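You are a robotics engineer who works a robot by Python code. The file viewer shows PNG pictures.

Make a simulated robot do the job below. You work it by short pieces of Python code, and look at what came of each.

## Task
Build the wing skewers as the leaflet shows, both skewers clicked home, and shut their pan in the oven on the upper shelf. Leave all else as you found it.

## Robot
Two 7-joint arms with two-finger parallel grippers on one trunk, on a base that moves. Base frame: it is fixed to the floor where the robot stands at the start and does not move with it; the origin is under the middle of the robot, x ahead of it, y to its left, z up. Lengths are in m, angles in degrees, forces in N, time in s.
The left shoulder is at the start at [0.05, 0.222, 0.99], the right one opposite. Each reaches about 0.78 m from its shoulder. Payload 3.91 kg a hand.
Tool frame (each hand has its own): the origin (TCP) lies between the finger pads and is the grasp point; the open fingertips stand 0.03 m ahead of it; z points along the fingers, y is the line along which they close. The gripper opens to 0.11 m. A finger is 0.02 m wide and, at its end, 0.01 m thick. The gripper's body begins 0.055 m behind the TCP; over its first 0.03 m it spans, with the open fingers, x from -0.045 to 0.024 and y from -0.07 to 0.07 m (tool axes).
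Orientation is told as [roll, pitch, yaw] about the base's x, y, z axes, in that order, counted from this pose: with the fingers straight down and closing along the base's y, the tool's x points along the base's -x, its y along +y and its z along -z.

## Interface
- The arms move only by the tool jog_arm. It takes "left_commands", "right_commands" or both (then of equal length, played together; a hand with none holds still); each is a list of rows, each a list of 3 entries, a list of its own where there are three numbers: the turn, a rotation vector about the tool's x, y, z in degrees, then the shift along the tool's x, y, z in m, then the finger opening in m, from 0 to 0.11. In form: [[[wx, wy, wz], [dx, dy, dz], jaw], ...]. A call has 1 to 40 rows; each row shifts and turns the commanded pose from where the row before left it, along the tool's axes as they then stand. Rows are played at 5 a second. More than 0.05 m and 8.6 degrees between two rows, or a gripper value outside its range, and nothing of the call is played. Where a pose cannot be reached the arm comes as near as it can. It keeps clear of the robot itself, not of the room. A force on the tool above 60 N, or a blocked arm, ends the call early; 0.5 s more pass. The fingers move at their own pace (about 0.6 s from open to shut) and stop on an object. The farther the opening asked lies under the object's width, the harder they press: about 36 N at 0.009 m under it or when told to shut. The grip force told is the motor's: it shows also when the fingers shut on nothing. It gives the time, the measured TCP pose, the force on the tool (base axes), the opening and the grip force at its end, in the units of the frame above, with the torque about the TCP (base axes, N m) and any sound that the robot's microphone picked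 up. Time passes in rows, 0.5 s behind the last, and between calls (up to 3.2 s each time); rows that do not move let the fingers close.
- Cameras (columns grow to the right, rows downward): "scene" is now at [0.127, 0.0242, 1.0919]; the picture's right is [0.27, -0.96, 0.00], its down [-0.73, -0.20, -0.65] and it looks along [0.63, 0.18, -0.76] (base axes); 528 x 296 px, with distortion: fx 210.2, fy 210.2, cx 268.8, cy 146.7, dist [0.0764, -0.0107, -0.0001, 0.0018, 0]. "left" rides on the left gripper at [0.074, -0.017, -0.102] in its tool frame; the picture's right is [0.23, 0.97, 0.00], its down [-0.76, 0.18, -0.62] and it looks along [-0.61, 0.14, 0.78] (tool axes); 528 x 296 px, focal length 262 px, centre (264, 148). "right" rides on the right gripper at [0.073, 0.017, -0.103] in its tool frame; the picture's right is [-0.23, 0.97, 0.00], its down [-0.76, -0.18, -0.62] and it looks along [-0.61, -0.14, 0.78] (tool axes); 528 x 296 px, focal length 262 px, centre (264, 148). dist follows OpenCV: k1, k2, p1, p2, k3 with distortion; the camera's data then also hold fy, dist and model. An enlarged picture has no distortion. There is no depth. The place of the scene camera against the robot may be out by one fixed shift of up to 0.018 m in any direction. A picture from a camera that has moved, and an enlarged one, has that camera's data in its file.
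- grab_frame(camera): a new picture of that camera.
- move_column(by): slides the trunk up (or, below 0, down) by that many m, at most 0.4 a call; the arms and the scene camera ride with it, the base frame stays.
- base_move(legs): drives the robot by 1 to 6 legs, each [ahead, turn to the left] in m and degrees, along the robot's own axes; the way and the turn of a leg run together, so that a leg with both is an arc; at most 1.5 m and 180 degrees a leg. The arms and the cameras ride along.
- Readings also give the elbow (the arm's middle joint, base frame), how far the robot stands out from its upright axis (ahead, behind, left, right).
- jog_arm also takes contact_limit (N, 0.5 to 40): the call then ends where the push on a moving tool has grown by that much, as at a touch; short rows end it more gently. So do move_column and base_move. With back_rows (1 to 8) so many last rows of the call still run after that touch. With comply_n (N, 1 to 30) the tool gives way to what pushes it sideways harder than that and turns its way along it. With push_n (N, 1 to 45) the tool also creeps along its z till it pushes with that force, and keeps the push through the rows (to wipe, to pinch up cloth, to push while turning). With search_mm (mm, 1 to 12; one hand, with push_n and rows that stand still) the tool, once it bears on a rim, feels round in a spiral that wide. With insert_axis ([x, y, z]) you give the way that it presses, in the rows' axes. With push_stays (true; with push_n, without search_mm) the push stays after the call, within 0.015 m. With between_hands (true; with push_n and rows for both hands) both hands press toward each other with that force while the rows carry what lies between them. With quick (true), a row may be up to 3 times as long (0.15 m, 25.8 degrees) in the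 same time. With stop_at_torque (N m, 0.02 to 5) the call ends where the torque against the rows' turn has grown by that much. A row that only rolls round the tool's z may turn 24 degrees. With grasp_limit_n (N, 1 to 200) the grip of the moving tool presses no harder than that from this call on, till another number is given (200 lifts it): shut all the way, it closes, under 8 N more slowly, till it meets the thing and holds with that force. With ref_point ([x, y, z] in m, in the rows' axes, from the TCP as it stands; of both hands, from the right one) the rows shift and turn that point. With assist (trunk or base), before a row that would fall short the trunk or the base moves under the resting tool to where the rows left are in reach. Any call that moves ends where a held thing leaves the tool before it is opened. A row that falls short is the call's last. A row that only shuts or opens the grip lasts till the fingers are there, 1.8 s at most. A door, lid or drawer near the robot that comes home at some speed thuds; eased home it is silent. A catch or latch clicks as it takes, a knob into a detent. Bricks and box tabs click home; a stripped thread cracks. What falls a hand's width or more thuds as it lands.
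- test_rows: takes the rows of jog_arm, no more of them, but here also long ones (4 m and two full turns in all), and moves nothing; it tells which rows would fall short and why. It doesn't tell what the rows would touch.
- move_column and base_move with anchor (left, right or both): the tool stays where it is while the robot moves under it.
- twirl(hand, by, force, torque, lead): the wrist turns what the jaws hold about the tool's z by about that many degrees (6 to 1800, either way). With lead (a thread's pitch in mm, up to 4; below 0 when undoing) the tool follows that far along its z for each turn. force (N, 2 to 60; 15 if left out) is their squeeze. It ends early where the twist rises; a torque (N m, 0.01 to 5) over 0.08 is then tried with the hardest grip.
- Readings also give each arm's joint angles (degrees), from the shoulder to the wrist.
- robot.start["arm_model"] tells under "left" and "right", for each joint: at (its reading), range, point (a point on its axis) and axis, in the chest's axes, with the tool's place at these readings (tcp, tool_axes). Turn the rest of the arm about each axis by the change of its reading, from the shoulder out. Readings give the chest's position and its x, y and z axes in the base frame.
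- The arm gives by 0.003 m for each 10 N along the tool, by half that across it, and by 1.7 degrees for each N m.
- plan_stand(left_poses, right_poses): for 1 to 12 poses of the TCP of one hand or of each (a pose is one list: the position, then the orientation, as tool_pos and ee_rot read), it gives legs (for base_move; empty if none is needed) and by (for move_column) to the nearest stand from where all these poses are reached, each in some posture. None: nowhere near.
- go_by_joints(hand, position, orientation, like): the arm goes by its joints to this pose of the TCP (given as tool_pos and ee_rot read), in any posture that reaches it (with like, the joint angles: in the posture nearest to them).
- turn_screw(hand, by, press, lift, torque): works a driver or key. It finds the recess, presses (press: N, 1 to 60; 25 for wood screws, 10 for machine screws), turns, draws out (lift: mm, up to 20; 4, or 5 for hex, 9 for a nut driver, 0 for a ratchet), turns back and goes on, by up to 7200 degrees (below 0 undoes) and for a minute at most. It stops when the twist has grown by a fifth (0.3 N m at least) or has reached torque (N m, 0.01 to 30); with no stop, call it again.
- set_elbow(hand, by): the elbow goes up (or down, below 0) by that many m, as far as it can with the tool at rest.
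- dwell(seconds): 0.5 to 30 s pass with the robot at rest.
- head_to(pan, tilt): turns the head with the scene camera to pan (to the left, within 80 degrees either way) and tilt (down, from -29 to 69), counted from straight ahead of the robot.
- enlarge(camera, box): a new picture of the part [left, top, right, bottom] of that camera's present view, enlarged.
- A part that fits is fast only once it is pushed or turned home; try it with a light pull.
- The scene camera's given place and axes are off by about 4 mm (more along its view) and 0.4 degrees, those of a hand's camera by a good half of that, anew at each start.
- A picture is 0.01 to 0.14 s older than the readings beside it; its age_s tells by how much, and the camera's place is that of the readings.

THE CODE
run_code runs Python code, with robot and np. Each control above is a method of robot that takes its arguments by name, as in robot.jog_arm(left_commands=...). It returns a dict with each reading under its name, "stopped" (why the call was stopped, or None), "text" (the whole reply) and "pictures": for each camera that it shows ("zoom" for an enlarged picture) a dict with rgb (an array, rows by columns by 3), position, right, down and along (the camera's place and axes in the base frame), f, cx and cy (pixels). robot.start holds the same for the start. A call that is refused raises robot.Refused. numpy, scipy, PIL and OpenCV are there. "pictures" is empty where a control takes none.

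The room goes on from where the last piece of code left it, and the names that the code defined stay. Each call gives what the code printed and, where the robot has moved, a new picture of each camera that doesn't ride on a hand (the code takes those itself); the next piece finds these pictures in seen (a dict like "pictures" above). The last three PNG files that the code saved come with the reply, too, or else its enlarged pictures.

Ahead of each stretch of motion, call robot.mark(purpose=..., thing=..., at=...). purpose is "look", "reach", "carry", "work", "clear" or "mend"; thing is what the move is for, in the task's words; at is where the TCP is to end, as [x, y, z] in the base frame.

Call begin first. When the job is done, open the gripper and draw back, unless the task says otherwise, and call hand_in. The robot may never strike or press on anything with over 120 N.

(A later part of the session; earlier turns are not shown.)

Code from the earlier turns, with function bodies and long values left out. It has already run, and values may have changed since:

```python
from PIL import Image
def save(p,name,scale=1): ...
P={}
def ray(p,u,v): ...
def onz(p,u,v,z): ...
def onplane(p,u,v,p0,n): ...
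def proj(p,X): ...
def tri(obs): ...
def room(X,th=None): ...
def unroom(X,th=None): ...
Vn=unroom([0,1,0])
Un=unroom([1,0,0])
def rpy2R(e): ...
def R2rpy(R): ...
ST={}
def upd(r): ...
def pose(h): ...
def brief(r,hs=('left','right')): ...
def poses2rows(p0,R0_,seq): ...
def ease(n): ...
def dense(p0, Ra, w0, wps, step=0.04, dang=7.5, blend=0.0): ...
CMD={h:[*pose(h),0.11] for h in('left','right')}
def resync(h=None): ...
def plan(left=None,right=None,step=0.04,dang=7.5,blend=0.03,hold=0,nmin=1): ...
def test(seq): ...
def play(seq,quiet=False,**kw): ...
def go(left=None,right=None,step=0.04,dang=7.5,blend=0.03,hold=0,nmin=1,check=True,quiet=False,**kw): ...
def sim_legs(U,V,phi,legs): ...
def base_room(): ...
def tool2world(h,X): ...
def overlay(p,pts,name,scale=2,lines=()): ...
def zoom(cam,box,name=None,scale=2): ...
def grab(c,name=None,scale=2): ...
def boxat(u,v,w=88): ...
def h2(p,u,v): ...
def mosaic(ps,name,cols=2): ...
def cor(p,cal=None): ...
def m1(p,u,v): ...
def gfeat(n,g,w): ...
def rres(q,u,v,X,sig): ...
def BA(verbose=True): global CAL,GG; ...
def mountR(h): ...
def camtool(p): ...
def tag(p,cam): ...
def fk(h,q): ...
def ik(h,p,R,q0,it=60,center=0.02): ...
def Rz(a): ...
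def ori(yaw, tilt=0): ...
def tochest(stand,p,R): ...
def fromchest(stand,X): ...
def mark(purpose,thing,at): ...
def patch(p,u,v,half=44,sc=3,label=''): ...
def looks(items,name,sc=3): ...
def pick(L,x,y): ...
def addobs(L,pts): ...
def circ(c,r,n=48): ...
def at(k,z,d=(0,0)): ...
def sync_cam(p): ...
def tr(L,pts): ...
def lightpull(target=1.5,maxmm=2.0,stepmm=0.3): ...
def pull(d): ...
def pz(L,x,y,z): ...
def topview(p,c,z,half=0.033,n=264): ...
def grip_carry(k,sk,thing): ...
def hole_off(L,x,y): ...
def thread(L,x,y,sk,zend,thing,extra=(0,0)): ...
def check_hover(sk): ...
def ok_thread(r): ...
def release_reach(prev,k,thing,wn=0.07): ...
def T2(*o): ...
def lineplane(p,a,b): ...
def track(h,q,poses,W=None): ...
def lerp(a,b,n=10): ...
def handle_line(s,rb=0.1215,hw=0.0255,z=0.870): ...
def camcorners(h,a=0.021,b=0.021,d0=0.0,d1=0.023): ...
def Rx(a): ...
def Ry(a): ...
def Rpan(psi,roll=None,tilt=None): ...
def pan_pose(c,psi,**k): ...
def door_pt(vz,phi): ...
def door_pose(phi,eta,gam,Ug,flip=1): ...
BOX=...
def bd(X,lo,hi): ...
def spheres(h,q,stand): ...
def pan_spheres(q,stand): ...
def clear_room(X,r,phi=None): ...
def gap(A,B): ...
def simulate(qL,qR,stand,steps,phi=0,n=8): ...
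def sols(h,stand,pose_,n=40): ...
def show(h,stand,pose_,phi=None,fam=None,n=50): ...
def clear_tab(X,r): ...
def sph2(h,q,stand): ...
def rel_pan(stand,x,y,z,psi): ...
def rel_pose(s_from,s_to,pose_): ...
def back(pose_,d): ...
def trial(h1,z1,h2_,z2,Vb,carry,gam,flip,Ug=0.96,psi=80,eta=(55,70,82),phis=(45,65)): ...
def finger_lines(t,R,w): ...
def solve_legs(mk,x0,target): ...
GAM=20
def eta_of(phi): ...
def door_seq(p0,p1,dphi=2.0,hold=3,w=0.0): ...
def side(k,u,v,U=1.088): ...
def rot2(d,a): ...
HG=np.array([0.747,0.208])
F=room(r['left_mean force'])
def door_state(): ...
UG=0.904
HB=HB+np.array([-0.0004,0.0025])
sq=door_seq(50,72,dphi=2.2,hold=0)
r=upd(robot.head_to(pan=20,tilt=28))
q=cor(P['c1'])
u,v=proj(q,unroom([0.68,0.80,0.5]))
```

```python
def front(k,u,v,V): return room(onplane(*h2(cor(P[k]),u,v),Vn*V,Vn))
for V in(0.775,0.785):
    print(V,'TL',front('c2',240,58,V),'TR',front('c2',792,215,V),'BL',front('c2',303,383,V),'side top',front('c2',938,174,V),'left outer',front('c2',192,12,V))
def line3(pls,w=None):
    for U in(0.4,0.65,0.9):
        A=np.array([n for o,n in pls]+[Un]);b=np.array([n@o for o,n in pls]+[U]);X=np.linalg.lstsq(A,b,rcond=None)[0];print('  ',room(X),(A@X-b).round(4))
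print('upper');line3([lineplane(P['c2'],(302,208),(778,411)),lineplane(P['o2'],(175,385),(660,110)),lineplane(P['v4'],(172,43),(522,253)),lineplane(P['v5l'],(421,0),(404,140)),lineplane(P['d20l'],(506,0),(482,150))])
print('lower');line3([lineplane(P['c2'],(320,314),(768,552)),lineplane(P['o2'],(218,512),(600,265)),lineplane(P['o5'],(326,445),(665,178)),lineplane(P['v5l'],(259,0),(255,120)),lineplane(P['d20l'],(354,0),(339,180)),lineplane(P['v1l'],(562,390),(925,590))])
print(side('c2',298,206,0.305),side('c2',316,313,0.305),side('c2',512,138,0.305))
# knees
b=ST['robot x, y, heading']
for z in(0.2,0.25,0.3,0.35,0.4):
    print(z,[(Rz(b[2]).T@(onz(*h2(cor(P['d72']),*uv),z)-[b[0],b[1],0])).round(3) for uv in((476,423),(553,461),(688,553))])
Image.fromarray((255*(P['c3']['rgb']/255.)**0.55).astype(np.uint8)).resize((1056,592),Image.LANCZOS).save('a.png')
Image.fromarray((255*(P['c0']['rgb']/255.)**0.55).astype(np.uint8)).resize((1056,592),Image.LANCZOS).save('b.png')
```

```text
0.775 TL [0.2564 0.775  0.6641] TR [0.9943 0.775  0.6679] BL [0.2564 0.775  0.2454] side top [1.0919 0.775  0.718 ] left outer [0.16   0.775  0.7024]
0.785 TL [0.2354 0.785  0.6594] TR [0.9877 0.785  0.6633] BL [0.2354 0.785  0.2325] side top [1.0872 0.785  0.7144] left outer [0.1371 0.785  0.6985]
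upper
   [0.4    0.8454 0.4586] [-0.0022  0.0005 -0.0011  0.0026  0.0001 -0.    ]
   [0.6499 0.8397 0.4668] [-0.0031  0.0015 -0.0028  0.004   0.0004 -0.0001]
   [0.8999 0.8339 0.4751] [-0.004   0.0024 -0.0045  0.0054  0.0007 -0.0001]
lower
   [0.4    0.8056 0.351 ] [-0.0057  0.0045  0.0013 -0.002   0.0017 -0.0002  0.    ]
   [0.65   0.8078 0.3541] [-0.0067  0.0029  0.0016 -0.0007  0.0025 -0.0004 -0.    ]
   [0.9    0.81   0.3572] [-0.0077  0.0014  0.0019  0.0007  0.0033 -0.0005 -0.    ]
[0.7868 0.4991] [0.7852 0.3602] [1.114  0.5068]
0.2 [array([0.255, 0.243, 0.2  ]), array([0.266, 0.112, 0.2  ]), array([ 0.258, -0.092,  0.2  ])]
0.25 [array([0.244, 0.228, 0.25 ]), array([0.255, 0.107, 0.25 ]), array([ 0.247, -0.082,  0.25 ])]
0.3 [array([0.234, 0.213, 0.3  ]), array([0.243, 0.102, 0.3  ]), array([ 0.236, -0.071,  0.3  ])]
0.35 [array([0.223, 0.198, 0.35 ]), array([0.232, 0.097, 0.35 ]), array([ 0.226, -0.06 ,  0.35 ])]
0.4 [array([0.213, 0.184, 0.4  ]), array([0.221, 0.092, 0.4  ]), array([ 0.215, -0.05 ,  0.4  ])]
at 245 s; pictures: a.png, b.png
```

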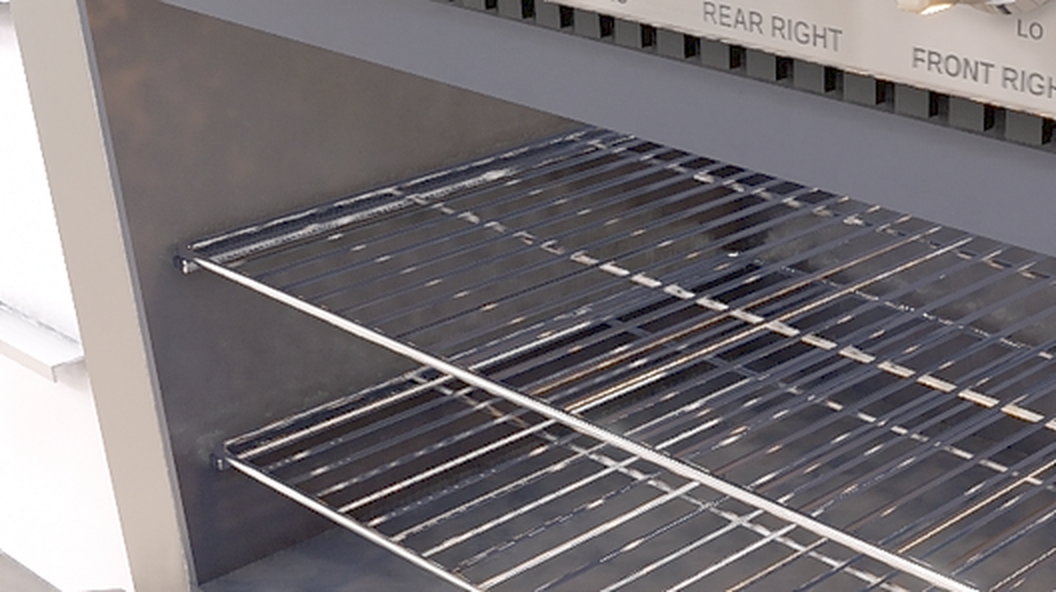

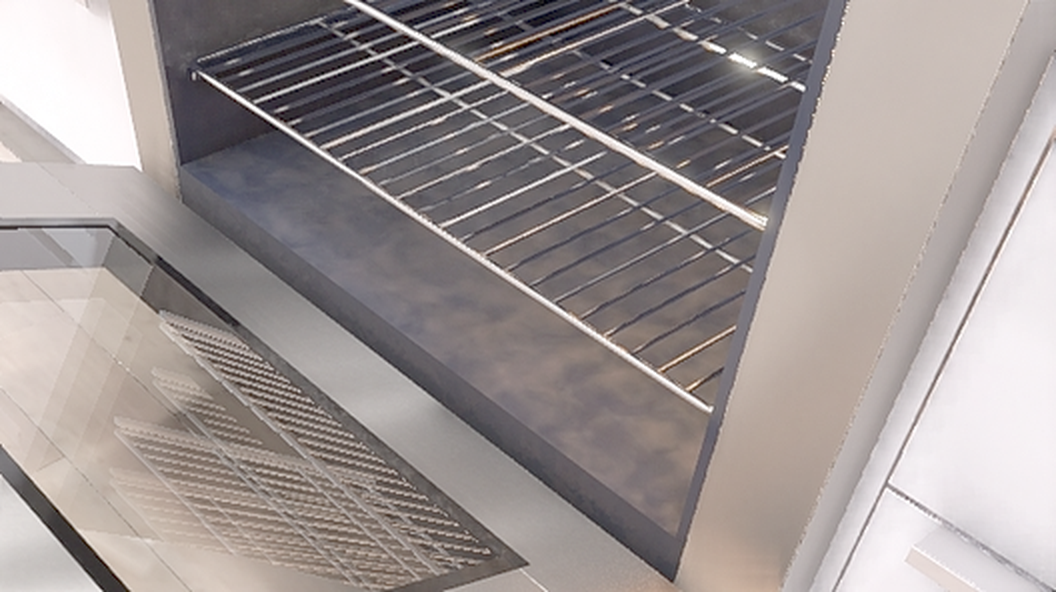

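```python
BOX['sideR']=([0.988,0.776,0],[1.09,1.4,0.72]);BOX['roof']=([0.18,0.776,0.663],[1.09,1.4,0.72]);BOX['panel']=([0.18,0.725,0.715],[1.10,1.4,0.92])
def rack_pose(U,V,z,gam=25,eta=90): return unroom([U,V,z]),door_pose(0,eta,gam,U)[1]
S2=(*base_room(),ST['chest position'][2]);legs=[[0.05,-28]];S3=(*sim_legs(*base_room(),legs)[-1],S2[3]);print(S3)
qR=np.array(ST['right_joint angles']);qL=np.array(ST['left_joint angles'])
cur=(CMD['left'][0].copy(),CMD['left'][1].copy());b1=back(cur,0.10);b2=(b1[0]+[0,0,0.20],b1[1])
RK=[0.84,0.81,0.49];prer=back(rack_pose(*RK),0.13);prer0=rel_pose(S3,S2,prer);print(room(prer0[0]))
simulate(qL,qR,S2,[('back',None,b1,None,None),('up',None,b2,None,None),('fwd',None,prer0,None,None),('turn',S3,None,None,None),('grip',None,rack_pose(*RK),None,None),('pull',None,rack_pose(RK[0],RK[1]-0.3,RK[2]),None,None)],phi=72);
```

```text
(np.float64(1.419), np.float64(0.194), np.float64(83.7), 0.7696)
[0.7293 0.3389 0.49  ]
back {'L': ('door', 0.027), 'R': ('cab', 0.15), 'pan': ('cab', 0.071)} arms 0.32 pan-L 0.414
     left [  1.  57. -91.  66. -90. -87.  80.] err 0.0 elb [0.98 0.02 0.59]
up {'L': ('door', 0.045), 'R': ('cab', 0.15), 'pan': ('cab', 0.071)} arms 0.32 pan-L 0.414
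     left [  1.  96. -91. 117. -90. -86.  68.] err 0.0 elb [ 0.92 -0.    0.78]
fwd {'L': ('door', 0.023), 'R': ('cab', 0.15), 'pan': ('cab', 0.071)} arms 0.32 pan-L 0.414
     left [ 22.  79. -70.  91. -49. -62.  55.] err 0.0 elb [0.92 0.03 0.7 ]
turn {'L': ('door', 0.037), 'R': ('cab', 0.135), 'pan': ('cab', 0.02)} arms 0.32 pan-L 0.414
grip {'L': ('sideR', 0.087), 'R': ('cab', 0.148), 'pan': ('cab', 0.02)} arms 0.32 pan-L 0.414
     left [ 38.  61. -67.  52. -62. -37.  63.] err 0.0 elb [0.97 0.4  0.65]
pull {'L': ('door', 0.066), 'R': ('cab', 0.148), 'pan': ('cab', 0.02)} arms 0.32 pan-L 0.414
     left [  2.  95. -85. 101. -58. -87.  81.] err 0.0 elb [0.91 0.3  0.78]
at 245 s; pictures: none, as the robot has not moved
```

```python
mark("clear","oven door handle",b1[0])
prer0=(prer0[0]+[0,0,0.025],prer0[1])
r=go(left=[(*b1,0.04),(b2[0]+[0,0,0.02],b2[1],0.04),(*prer0,0.04)],step=0.035,blend=0.025)
mark("reach","upper shelf",rack_pose(*RK)[0])
r=upd(robot.base_move(legs=legs));brief(r);print(base_room())
r=upd(robot.head_to(pan=55,tilt=32));resync()
P['k0']=grab('scene');u,v=proj(cor(P['k0']),unroom([0.70,0.78,0.49]));P['k1']=zoom('scene',boxat(u,v,230));P['k1l']=grab('left')
ln=[[unroom([U,0.81,0.49]) for U in np.linspace(0.7,0.98,8)]]
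overlay(cor(P['k1']),[],'a.png',lines=ln);overlay(cor(P['k1l']),[],'b.png',lines=ln)
```

```text
t 249.8 stopped: None base [1.1311, -0.8802, 68.0] chest z 0.7696
  left room [0.7289 0.3383 0.5157] rpy [90.0, 0.0, 9.4] F [-0.1  0.4 -0.5] T [0.02, 0.0, 0.01] w 0.0399 g 0.1 q [20.9, 83.2, -67.7, 95.7, -47.0, -62.1, 53.4] elb [0.913 0.026 0.722]
  TEXT: ["left joints allow a turn about the tool's z of: [220.0, -120.0]"]
  err left [-0.7 -0.2  0.7] mm [ 0.  -0.   0.1]
t 251.7 stopped: None base [1.1592, -0.8365, 40.3] chest z 0.7706
  left room [0.8923 0.6871 0.5149] rpy [90.1, 0.0, -18.3] F [0.4 0.7 0. ] T [0.0, -0.06, -0.04] w 0.0399 g 0.1 q [20.9, 83.2, -67.7, 95.6, -47.0, -62.1, 53.3] elb [0.913 0.326 0.721]
  right room [1.6233 0.6244 0.5779] rpy [0.3, -57.9, 27.7] F [-0.4  0.4 -0.2] T [-0.02, 0.03, 0.02] w 0.0481 g 0.0 q [55.7, 42.2, -75.8, 131.9, 6.0, -100.4, 86.0] elb [1.847 0.398 0.641]
(np.float64(1.4159866524041633), np.float64(0.1961088733669405), np.float64(84.0))
at 253 s; pictures: scene, a.png, b.png
```

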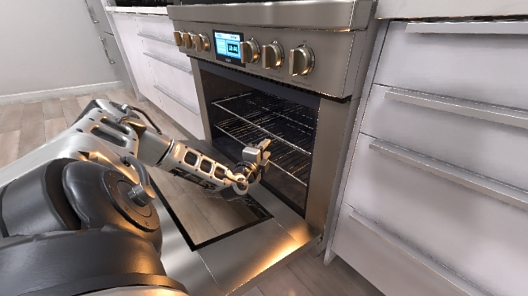

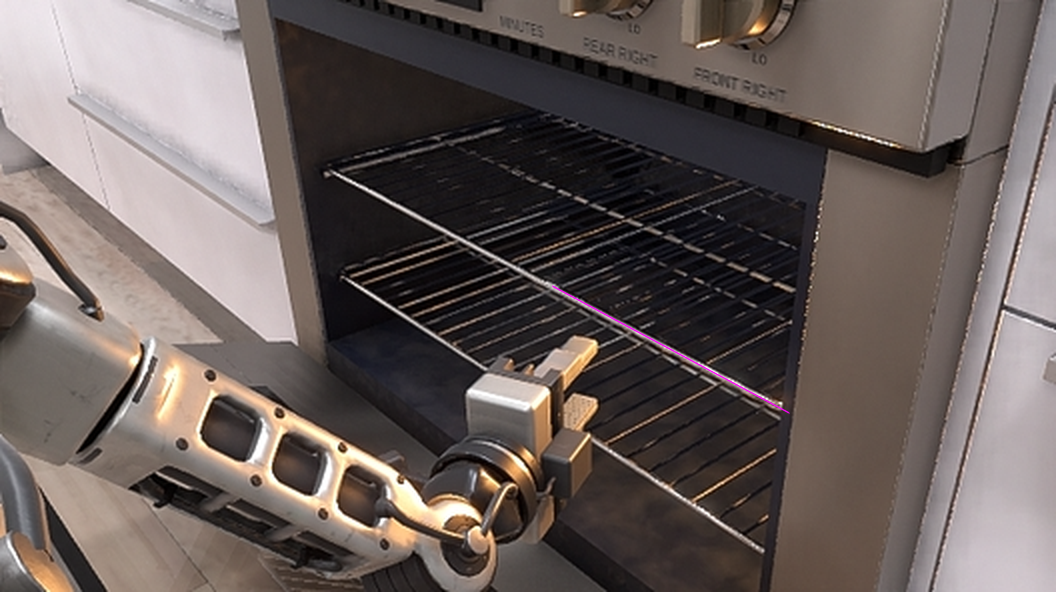

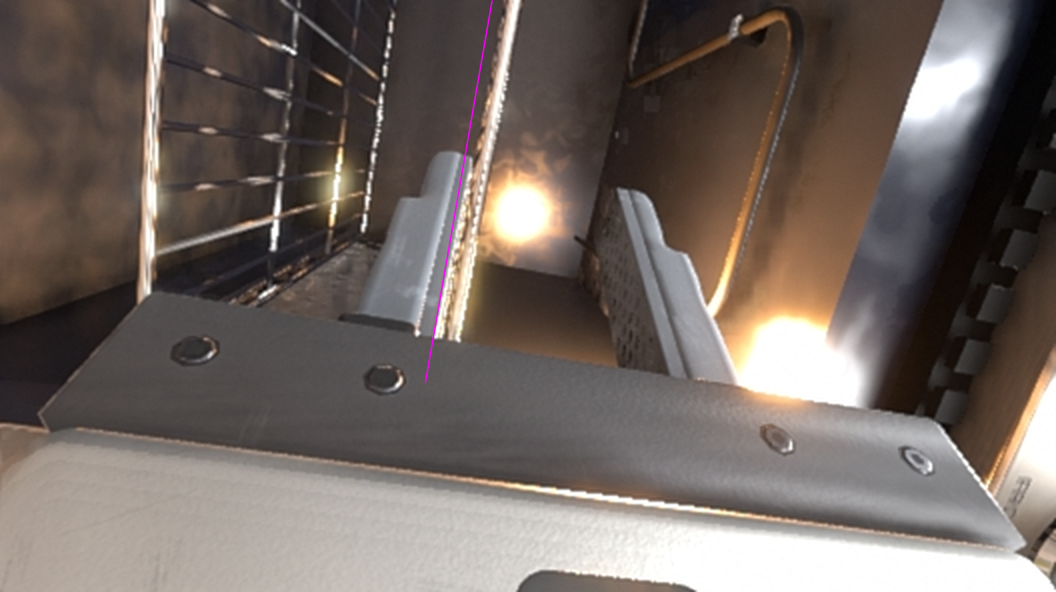

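```python
print(room(cor(P['k1l'])['position']))
line3([lineplane(P['k1l'],(513,0),(450,335)),lineplane(P['k1'],(335,174),(780,407))])
line3([lineplane(P['k1l'],(154,0),(147,290)),lineplane(P['k1'],(348,280),(760,548))])
P['e0']=zoom('left',[300,0,480,100],'a.png');P['e0b']=zoom('left',[200,0,320,70])
RK=[0.838,0.800,0.4975]
r=go(left=[(*back(rack_pose(*RK),0.06),0.04),(*back(rack_pose(*RK),0.008),0.035)],step=0.02,hold=1)
P['e1']=grab('left','b.png');save(P['e0b'],'c.png',2)
```

```text
[0.8723 0.5641 0.4974]
   [0.4    0.7889 0.5011] [-0.  0. -0.]
   [0.65   0.7937 0.4999] [-0.  0.  0.]
   [0.9    0.7984 0.4988] [-0.  0. -0.]
   [0.4    0.7926 0.3589] [0. 0. 0.]
   [0.65   0.7897 0.3659] [0. 0. 0.]
   [0.9    0.7868 0.3728] [-0.  0.  0.]
t 255.4 stopped: None base [1.1593, -0.8364, 40.3] chest z 0.7706
  left room [0.8415 0.7943 0.4957] rpy [89.8, -0.2, -18.7] F [-0.4  0.3 -0.6] T [0.02, 0.01, 0.03] w 0.0338 g 0.1 q [33.3, 64.9, -62.9, 60.2, -58.7, -39.2, 59.1] elb [0.948 0.383 0.655]
  TEXT: ["left joints allow a turn about the tool's z of: [240.0, -120.0]"]
  err left [ 1.1  1.1 -1.8] mm [-0.25 -0.13 -0.  ]
at 255 s; pictures: scene, a.png, b.png, c.png
```

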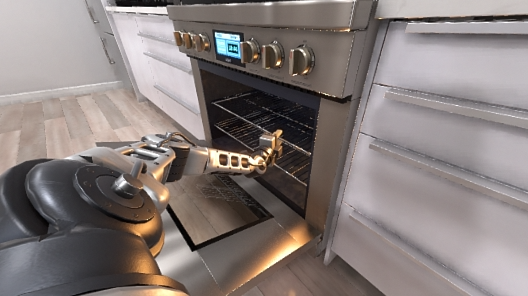

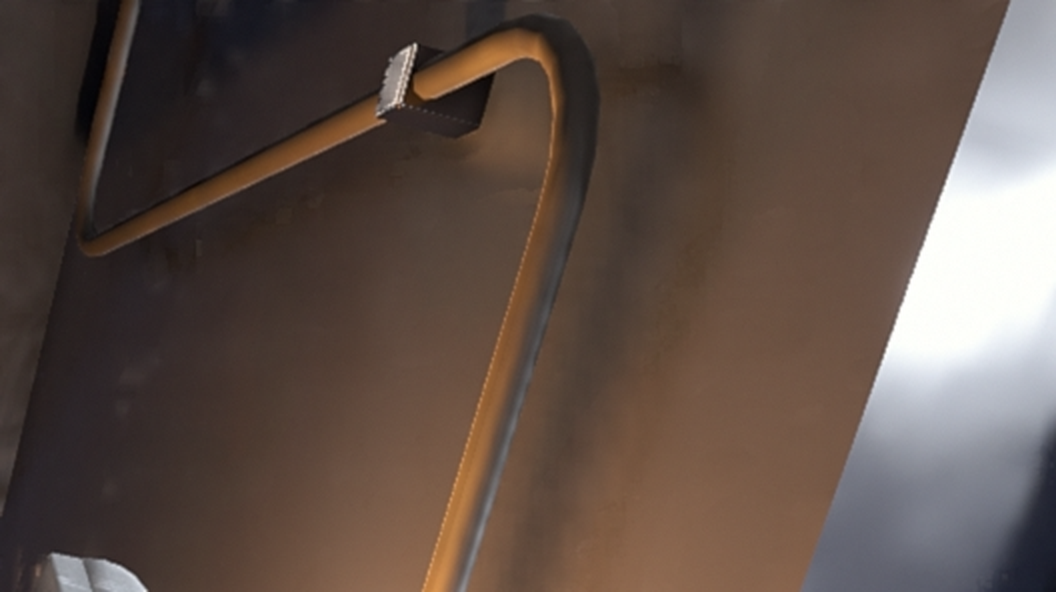

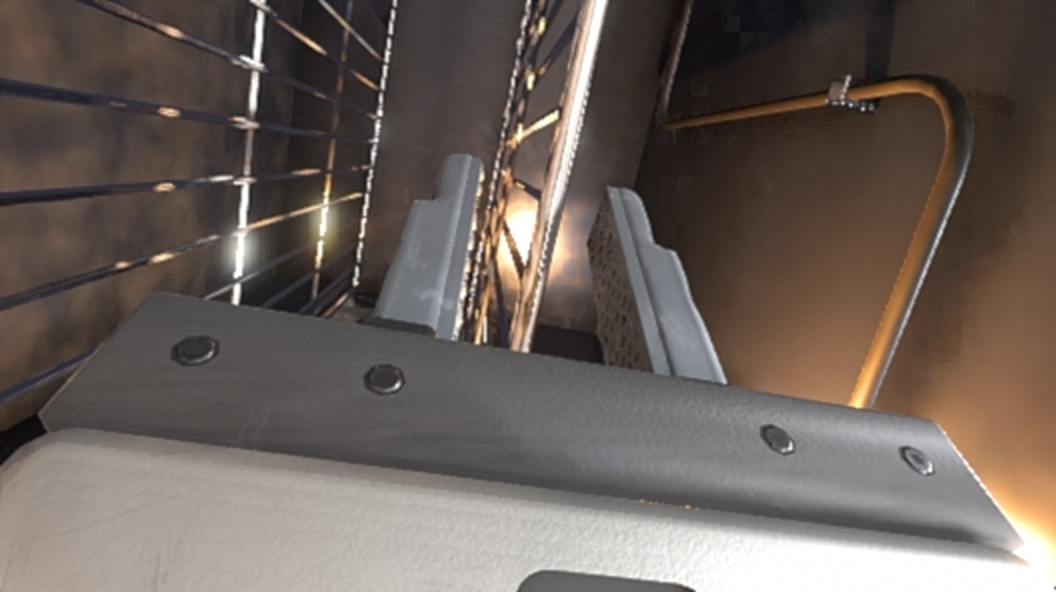

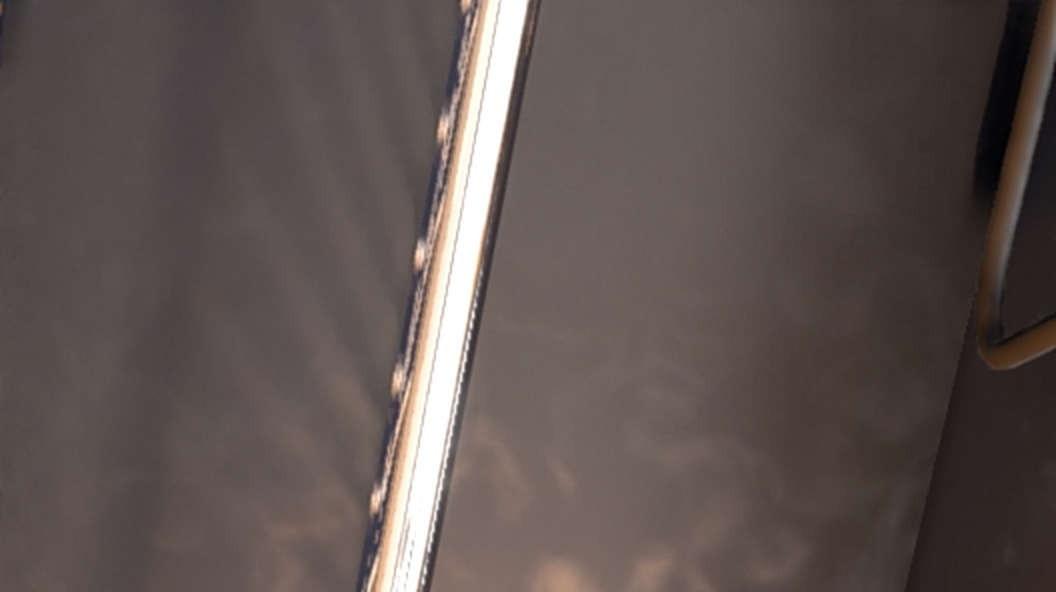

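```python
print('element front');line3([lineplane(P['e0'],(563,190),(448,585)),lineplane(P['e1'],(948,178),(863,400))])
print('clip',T2(('e0',397,78),('e1',840,91)),'corner',T2(('e0',88,245),('e1',665,122)))
print('bar');line3([lineplane(P['e0b'],(508,0),(402,590)),lineplane(P['e1'],(595,0),(520,345)),lineplane(P['k1'],(335,174),(780,407))])
print('roof edge',front('e0',1008,0,0.776),front('e0',806,585,0.776))
g=rack_pose(0.840,0.796,0.4995)
r=play({'left':[(*g,0.02),(*g,0.0),(*g,0.0),(*g,0.0),(*g,0.0)]},grasp_limit_n=200);print(room(r['left_mean force']))
mark("work","upper shelf, drawn out",rack_pose(0.84,0.756,0.4995)[0])
r=go(left=[(*rack_pose(0.84,0.756,0.4995),0)],step=0.006,hold=3,contact_limit=18)
if 'left_mean force' in r:print(room(r['left_mean force']))
P['k2']=zoom('scene',boxat(u,v,230),'a.png');grab('left','b.png');
```

```text
element front
   [0.4    0.8574 0.6513] [0. 0. 0.]
   [0.65   0.8612 0.6553] [ 0. -0.  0.]
   [0.9    0.865  0.6592] [ 0. -0.  0.]
clip (array([0.7481, 0.9352, 0.6489]), array([0.0005, 0.0005])) corner (array([0.741 , 1.2192, 0.6565]), array([0.0002, 0.0002]))
bar
   [0.4    0.7951 0.4965] [ 0.0015 -0.0013 -0.0003 -0.    ]
   [0.65   0.7972 0.4975] [ 0.0017 -0.0014 -0.0003 -0.    ]
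   [0.9    0.7992 0.4986] [ 0.0018 -0.0016 -0.0003 -0.    ]
roof edge [0.7728 0.776  0.664 ] [0.8515 0.776  0.6643]
t 256.7 stopped: None base [1.1592, -0.8364, 40.3] chest z 0.7706
  left room [0.8401 0.7952 0.4994] rpy [89.9, -0.1, -18.5] F [ 0.3 -3.8  0.7] T [0.12, 0.01, -0.01] w 0.007 g 36.4 q [33.7, 64.6, -62.8, 59.7, -59.0, -38.8, 59.0] elb [0.95  0.387 0.655]
  TEXT: ["left joints allow a turn about the tool's z of: [240.0, -120.0]"]
  err left [-0.4 -0.6 -0.1] mm [-0.13 -0.06  0.2 ]
[ 0.3806 -4.4221  0.79  ]
t 259.4 stopped: None base [1.1593, -0.8364, 40.3] chest z 0.7706
  left room [0.8411 0.7581 0.4984] rpy [89.9, -0.1, -18.5] F [ 1.   5.5 -1.7] T [0.18, 0.03, 0.09] w 0.007 g 35.9 q [27.3, 71.3, -62.8, 69.9, -55.6, -44.7, 59.1] elb [0.934 0.355 0.673]
  TEXT: ["left joints allow a turn about the tool's z of: [240.0, -120.0]"]
  err left [ 2.2  0.8 -1.1] mm [-0.13 -0.06  0.2 ]
[ 0.4995  5.1802 -1.33  ]
at 259 s; pictures: scene, a.png, b.png
```

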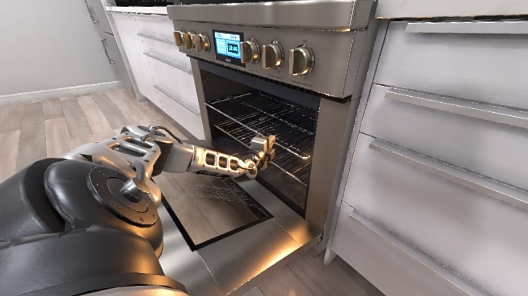

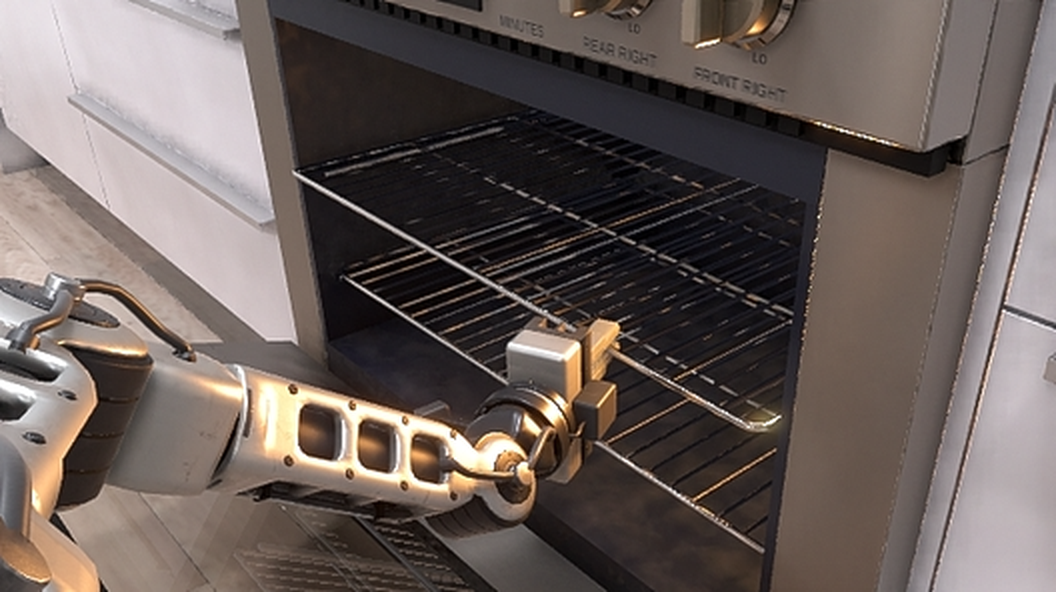

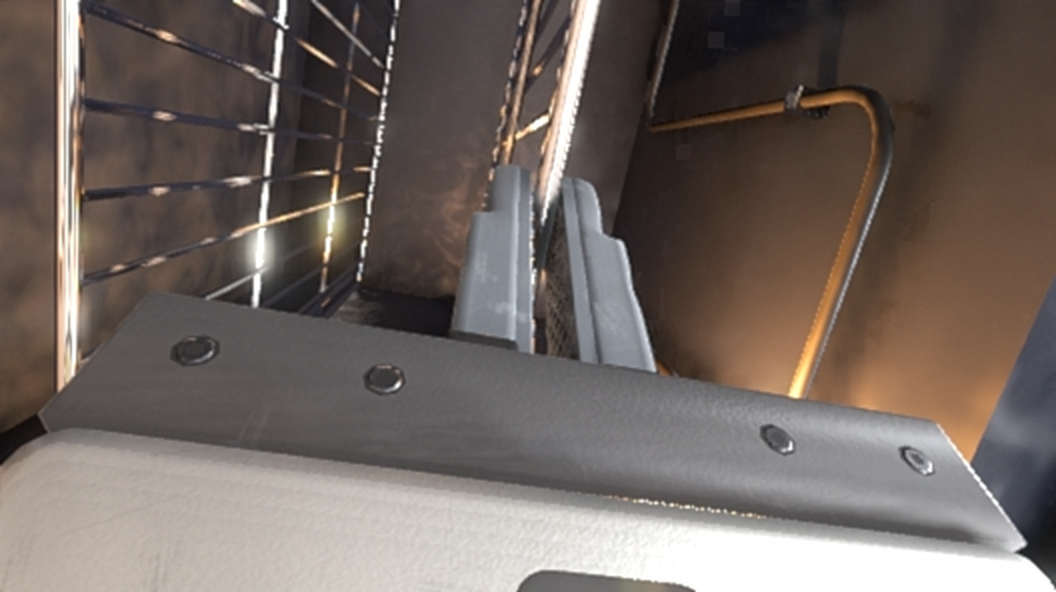

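```python
tg=rack_pose(0.841,0.565,0.499)
mark("work","upper shelf, drawn out",tg[0])
r=go(left=[(*tg,0)],step=0.008,hold=3,contact_limit=8)
if 'left_mean force' in r:print(room(r['left_mean force']))
P['k3']=grab('scene','a.png');grab('left','b.png');P['k3z']=zoom('scene',[150,80,350,210],'c.png')
```

```text
t 268.9 stopped: None base [1.1592, -0.8364, 40.3] chest z 0.7706
  left room [0.8415 0.5683 0.4987] rpy [89.9, -0.1, -18.5] F [ 0.6  5.6 -0.1] T [0.13, 0.12, 0.12] w 0.007 g 35.8 q [4.3, 94.0, -75.5, 99.3, -55.1, -77.0, 75.4] elb [0.909 0.307 0.773]
  TEXT: ["left joints allow a turn about the tool's z of: [240.0, -90.0]"]
  err left [ 2.6  2.1 -0.3] mm [-0.13 -0.06  0.2 ]
[2.2029 4.8162 0.09  ]
at 269 s; pictures: scene, a.png, b.png, c.png
```

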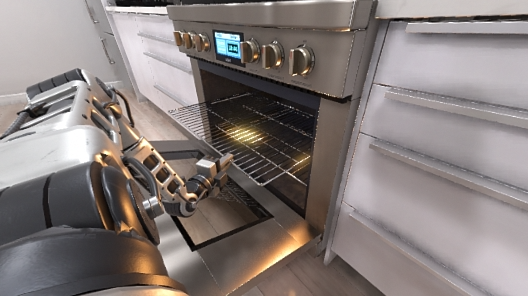

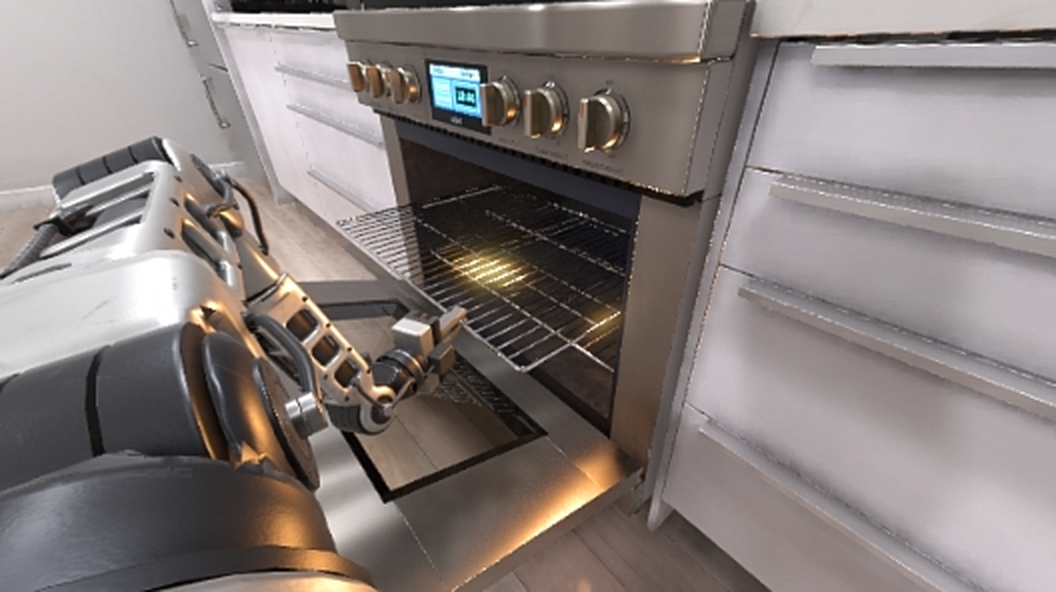

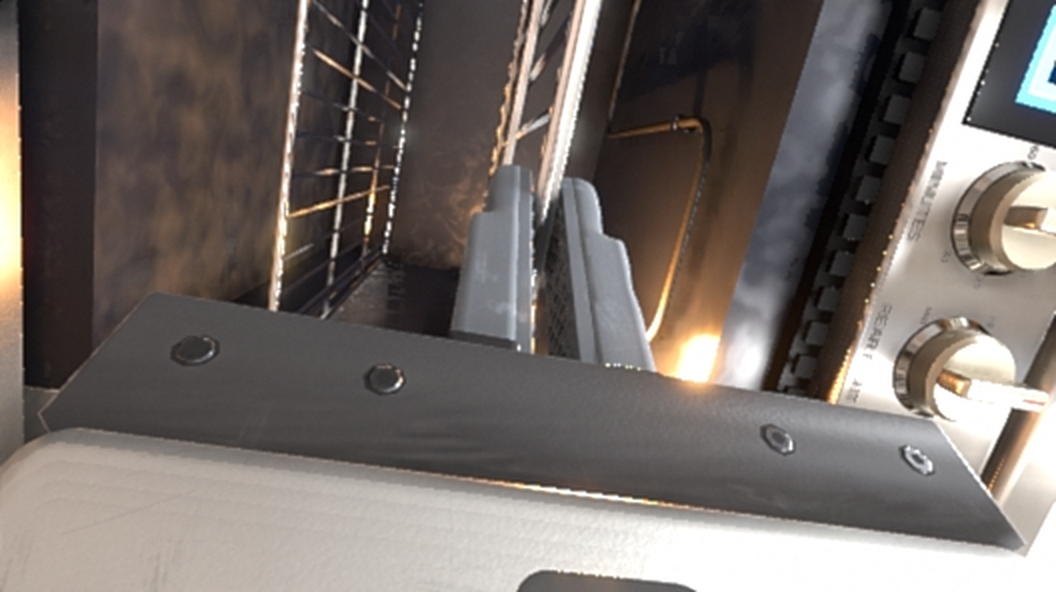

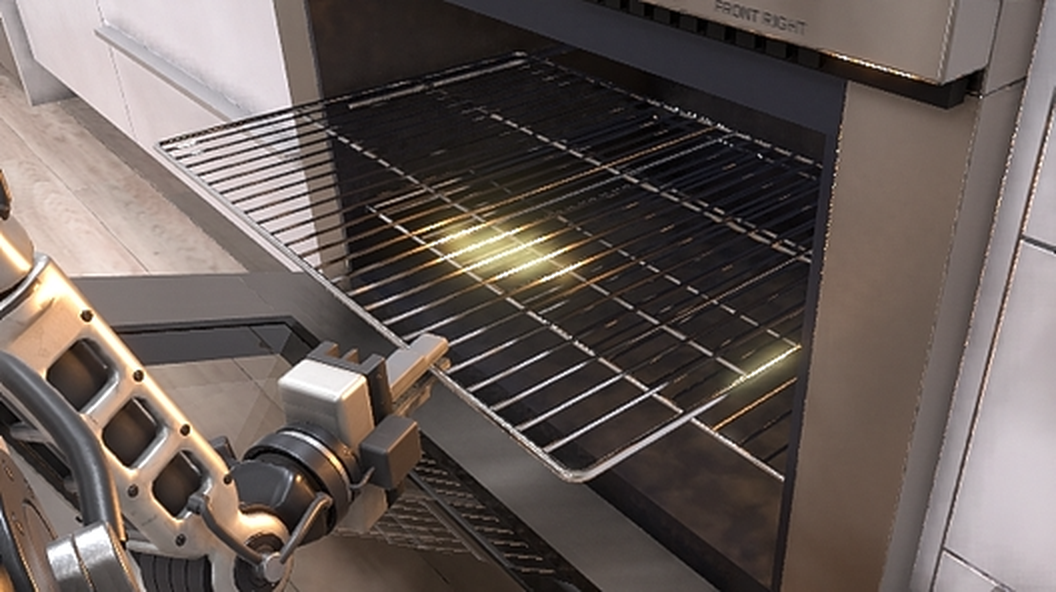

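```python
tg=rack_pose(0.8418,0.495,0.499)
mark("work","upper shelf, drawn out",tg[0])
r=go(left=[(*tg,0)],step=0.008,hold=3,contact_limit=6)
if 'left_mean force' in r:print(room(r['left_mean force']))
P['k4z']=zoom('scene',[140,80,350,210],'c.png')
```

```text
t 272.9 stopped: None base [1.1593, -0.8364, 40.3] chest z 0.7706
  left room [0.8423 0.4993 0.4985] rpy [89.9, -0.1, -18.5] F [ 0.2  5.4 -2.1] T [0.2, 0.1, 0.1] w 0.007 g 35.8 q [-1.7, 96.9, -83.2, 103.9, -57.6, -89.4, 81.6] elb [0.907 0.299 0.789]
  TEXT: ["left joints allow a turn about the tool's z of: [250.0, -90.0]"]
  err left [ 3.3  2.7 -0.5] mm [-0.13 -0.06  0.2 ]
[ 0.4911  4.8126 -2.5   ]
at 273 s; pictures: scene, c.png
```

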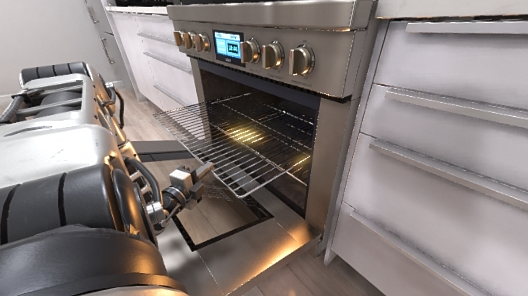

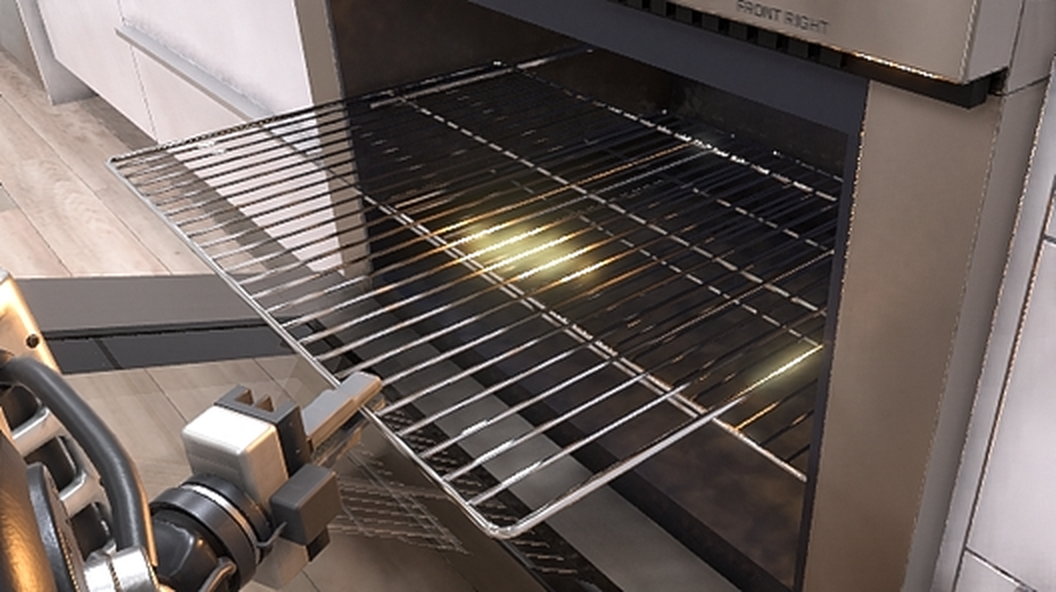

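```python
TILT=56;ROLL=9
def goff(h):
    th=np.radians(TILT);s=1 if h=='left' else -1
    return np.array([0.0075-0.03*np.sin(th)+0.01*np.cos(th),s*0.1092,0.0088+(0.03*np.cos(th)+0.01*np.sin(th))*np.cos(np.radians(ROLL))])
def hp(h,c,psi,d=(0,0,0)):
    s=1 if h=='left' else -1
    return unroom(np.array(c)+Rz(psi)@(goff(h)+[d[0],s*d[1],d[2]])),Rpan(psi,roll=-s*ROLL)
print(goff('right'))
SP=(1.46,0.40,160,0.78);CO=[0.82,0.63,0.5025];PSI=140
for h in('left','right'): print(h);show(h,SP,hp(h,CO,PSI),72,-1,n=60)
S3=(*base_room(),ST['chest position'][2]);qR=np.array(ST['right_joint angles']);qL=np.array(ST['left_joint angles'])
cur=(CMD['left'][0].copy(),CMD['left'][1].copy());b1=back(cur,0.06);b2=(b1[0]+unroom([0.06,0,0.10]),b1[1])
travL=(unroom(fromchest(S3,[0.43,0.25,-0.18])),Rpan(S3[2]-20,roll=-ROLL))
simulate(qL,qR,S3,[('back',None,b1,None,None),('up',None,b2,None,None),('trav',None,travL,None,None),('rise',(*S3[:3],1.17),None,None,None)],phi=72);
```

```text
[-0.0118 -0.1092  0.0336]
left
    [ 47.  -8.   5.  57.  18. -53. -21.] elb [1.13 0.32 0.59] ('door', 0.142)
    [ 48.   3. -17.  57.  30. -48.  -7.] elb [1.11 0.28 0.6 ] ('door', 0.136)
    [ 52.  11. -33.  57.  39. -43.   2.] elb [1.09 0.25 0.61] ('door', 0.151)
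    [ 52. -21.  33.  57.   2. -55. -39.] elb [1.15 0.38 0.62] ('door', 0.168)
    [ 63.  21. -64.  57.  53. -32.  20.] elb [1.06 0.21 0.66] ('door', 0.168)
    [ 70.  23. -79.  57.  59. -27.  27.] elb [1.05 0.21 0.69] ('door', 0.168)
    [ 79.  23. -98.  57.  65. -19.  38.] elb [1.04 0.21 0.72] ('door', 0.168)
    [  94.   16. -134.   57.   52.   -4.   81.] elb [1.04 0.24 0.79] ('door', 0.168)
    [  95.   15. -137.   57.   37.   -3.  100.] elb [1.04 0.25 0.79] ('door', 0.168)
    [  96.   14. -139.   57.   21.   -2.  117.] elb [1.04 0.25 0.79] ('door', 0.168)
    [  96.   13. -141.   57.  -10.   -2.  151.] elb [1.04 0.26 0.8 ] ('door', 0.168)
right
    [ 31. -17. -11.  78. -36. -63.  41.] elb [1.3  0.6  0.55] ('sideR', 0.048)
    [ 37.  -3. -30.  78. -23. -70.  56.] elb [1.3  0.67 0.55] ('sideR', 0.048)
    [ 43.   6. -43.  78. -14. -74.  67.] elb [1.29 0.71 0.57] ('cab', 0.009)
    [ 65.  18. -80.  78.  11. -74.  93.] elb [1.27 0.78 0.66] ('cab', -0.061)
    [  80.   18. -102.   78.   24.  -70.  108.] elb [1.25 0.79 0.73] ('cab', -0.067)
back {'L': ('door', 0.056), 'R': ('cab', 0.144), 'pan': ('cab', 0.016)} arms 0.32 pan-L 0.417
     left [  -6.   96.  -89.  109.  -60. -102.   81.] err 0.0 elb [0.9  0.3  0.78]
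up {'L': ('door', 0.067), 'R': ('cab', 0.144), 'pan': ('cab', 0.016)} arms 0.32 pan-L 0.417
     left [  -7.  114.  -90.  136.  -63. -107.   74.] err 0.0 elb [0.92 0.31 0.87]
trav {'L': ('panel', 0.119), 'R': ('cab', 0.144), 'pan': ('cab', 0.016)} arms 0.293 pan-L 0.18
     left [-34. 106.  10. 134.  14. -23.  92.] err 0.041 elb [0.92 0.36 0.83]
rise {'L': ('panel', 0.092), 'R': ('cab', 0.144), 'pan': ('cab', 0.016)} arms 0.293 pan-L 0.18
at 273 s; pictures: none, as the robot has not moved
```

```python
b1=back(cur,0.055);b2=(b1[0]+unroom([0.01,0.01,0.095]),b1[1])
travL=(unroom(fromchest(S3,[0.42,0.33,-0.19])),Rpan(S3[2]-20,roll=-ROLL));print(room(travL[0]))
simulate(qL,qR,S3,[('back',None,b1,None,None),('up',None,b2,None,None),('trav',None,travL,None,None),('rise',(*S3[:3],1.17),None,None,None)],phi=72)
mark("clear","upper shelf",travL[0])
r=go(left=[(cur[0]+unroom([0,0.003,0]),cur[1],0.035)],hold=2)
r=go(left=[(*b1,0.035),(*b2,0.04),(*travL,0.049)],step=0.035,blend=0.02)
P['k5']=grab('scene','a.png')
```

```text
[1.1317 0.6484 0.5806]
back {'L': ('door', 0.057), 'R': ('cab', 0.144), 'pan': ('cab', 0.016)} arms 0.32 pan-L 0.417
     left [  -6.   96.  -89.  109.  -60. -101.   81.] err 0.0 elb [0.9  0.3  0.78]
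up {'L': ('door', 0.069), 'R': ('cab', 0.144), 'pan': ('cab', 0.016)} arms 0.32 pan-L 0.417
     left [ -6. 115. -89. 126. -59. -99.  83.] err 0.0 elb [0.93 0.31 0.88]
trav {'L': ('panel', 0.119), 'R': ('cab', 0.144), 'pan': ('cab', 0.016)} arms 0.32 pan-L 0.256
     left [ -3. 109. -29. 126. -31.  -6. 134.] err 0.0 elb [0.92 0.32 0.86]
rise {'L': ('knobs', 0.053), 'R': ('cab', 0.144), 'pan': ('cab', 0.016)} arms 0.32 pan-L 0.256
t 273.5 stopped: None base [1.1592, -0.8364, 40.3] chest z 0.7707
  left room [0.8432 0.5009 0.4997] rpy [90.0, -0.1, -18.5] F [-0.3  0.4 -0.4] T [-0.01, -0.01, -0.01] w 0.0347 g 0.1 q [-1.6, 97.0, -83.1, 104.0, -57.5, -89.3, 81.4] elb [0.905 0.304 0.789]
  TEXT: ["left joints allow a turn about the tool's z of: [250.0, -90.0]"]
  err left [3.  1.1 0.7] mm [-0.03 -0.09  0.2 ]
t 278.8 stopped: None base [1.1593, -0.8364, 40.3] chest z 0.7706
  left room [1.1323 0.6508 0.5811] rpy [-16.2, -54.8, 33.6] F [ 0.4 -0.3  1.1] T [-0.02, 0.01, 0.05] w 0.0477 g 0.0 q [-1.4, 108.4, -29.6, 125.6, -24.5, -5.0, 126.7] elb [0.919 0.319 0.856]
  TEXT: ["left joints allow a turn about the tool's z of: [360.0, -140.0]"]
  err left [2.  1.3 0.5] mm [-0.28  0.02 -0.07]
at 279 s; pictures: scene, a.png
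```

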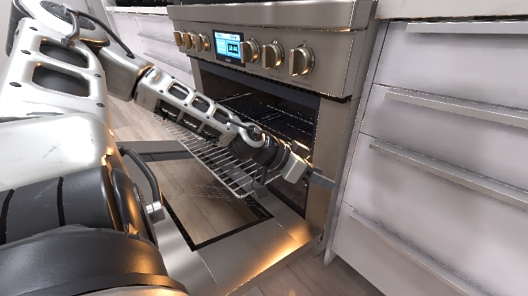

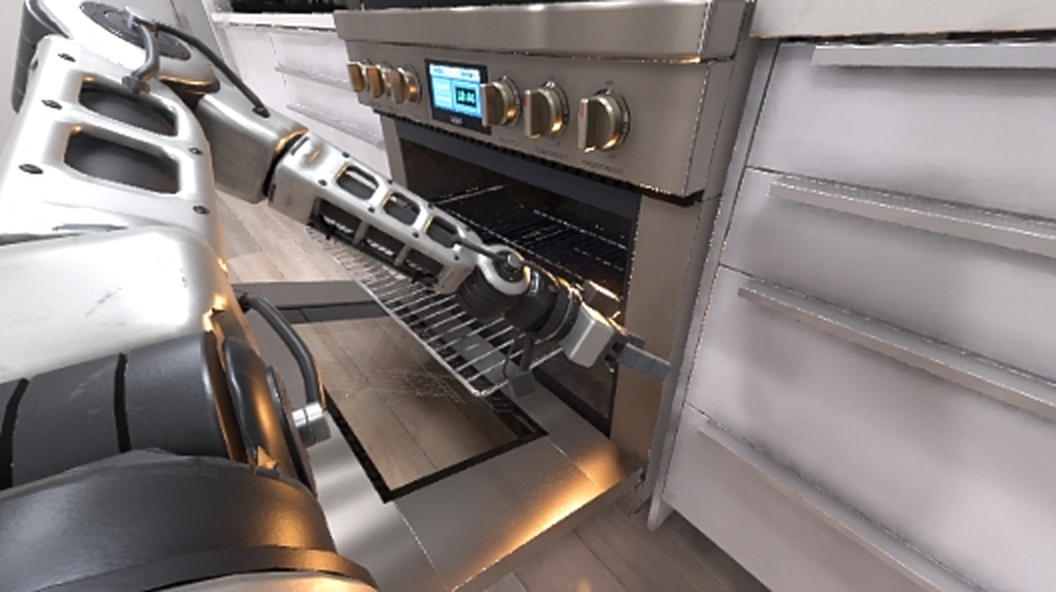

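```python
Cp=np.array([2.588,-0.2732,0.848])
mark("reach","pan, with both hands",hp('left',Cp,0)[0])
r=upd(robot.move_column(by=0.40));brief(r)
r=upd(robot.head_to(pan=0,tilt=42))
legs=[[0.32,-150]];print(sim_legs(*base_room(),legs))
r=upd(robot.base_move(legs=legs));brief(r);print(base_room());resync()
P['w0']=grab('scene','a.png')
```

```text
t 284.2 stopped: None base [1.1593, -0.8364, 40.3] chest z 1.1714
  left room [1.1323 0.649  0.9812] rpy [-16.0, -55.0, 33.5] F [ 0.   0.8 -0.5] T [-0.02, 0.0, -0.01] w 0.0477 g 0.1 q [-1.6, 108.5, -29.6, 125.7, -25.9, -5.2, 128.0] elb [0.922 0.319 1.255]
  right room [1.6236 0.624  0.9773] rpy [0.3, -57.7, 27.6] F [ 0.1 -0.4 -0.2] T [-0.04, 0.01, 0.0] w 0.0481 g 0.1 q [55.6, 42.2, -75.8, 131.8, 5.9, -100.4, 86.1] elb [1.85  0.394 1.043]
[(np.float64(1.649), np.float64(0.233), np.float64(-66.0))]
t 292.2 stopped: None base [1.351, -0.9698, -108.1] chest z 1.1701
  left room [ 2.1296 -0.0029  0.9811] rpy [-15.9, -54.9, -114.9] F [ 0.6 -0.5  0. ] T [-0.01, -0.01, 0.0] w 0.0477 g 0.1 q [-1.2, 108.7, -29.8, 125.7, -25.7, -5.0, 128.0] elb [2.136 0.391 1.254]
  right room [ 1.6969 -0.2397  0.9784] rpy [0.3, -58.0, -120.7] F [ 1.  -0.9  1.2] T [0.01, -0.02, 0.04] w 0.0481 g 0.0 q [55.6, 42.2, -75.7, 131.8, 6.0, -100.3, 85.9] elb [ 1.386 -0.158  1.041]
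  TEXT: ['cut short: leg 1']
(np.float64(1.6467463763861638), np.float64(0.23224859926173658), np.float64(-64.39999999999999))
at 292 s; pictures: scene, a.png
```

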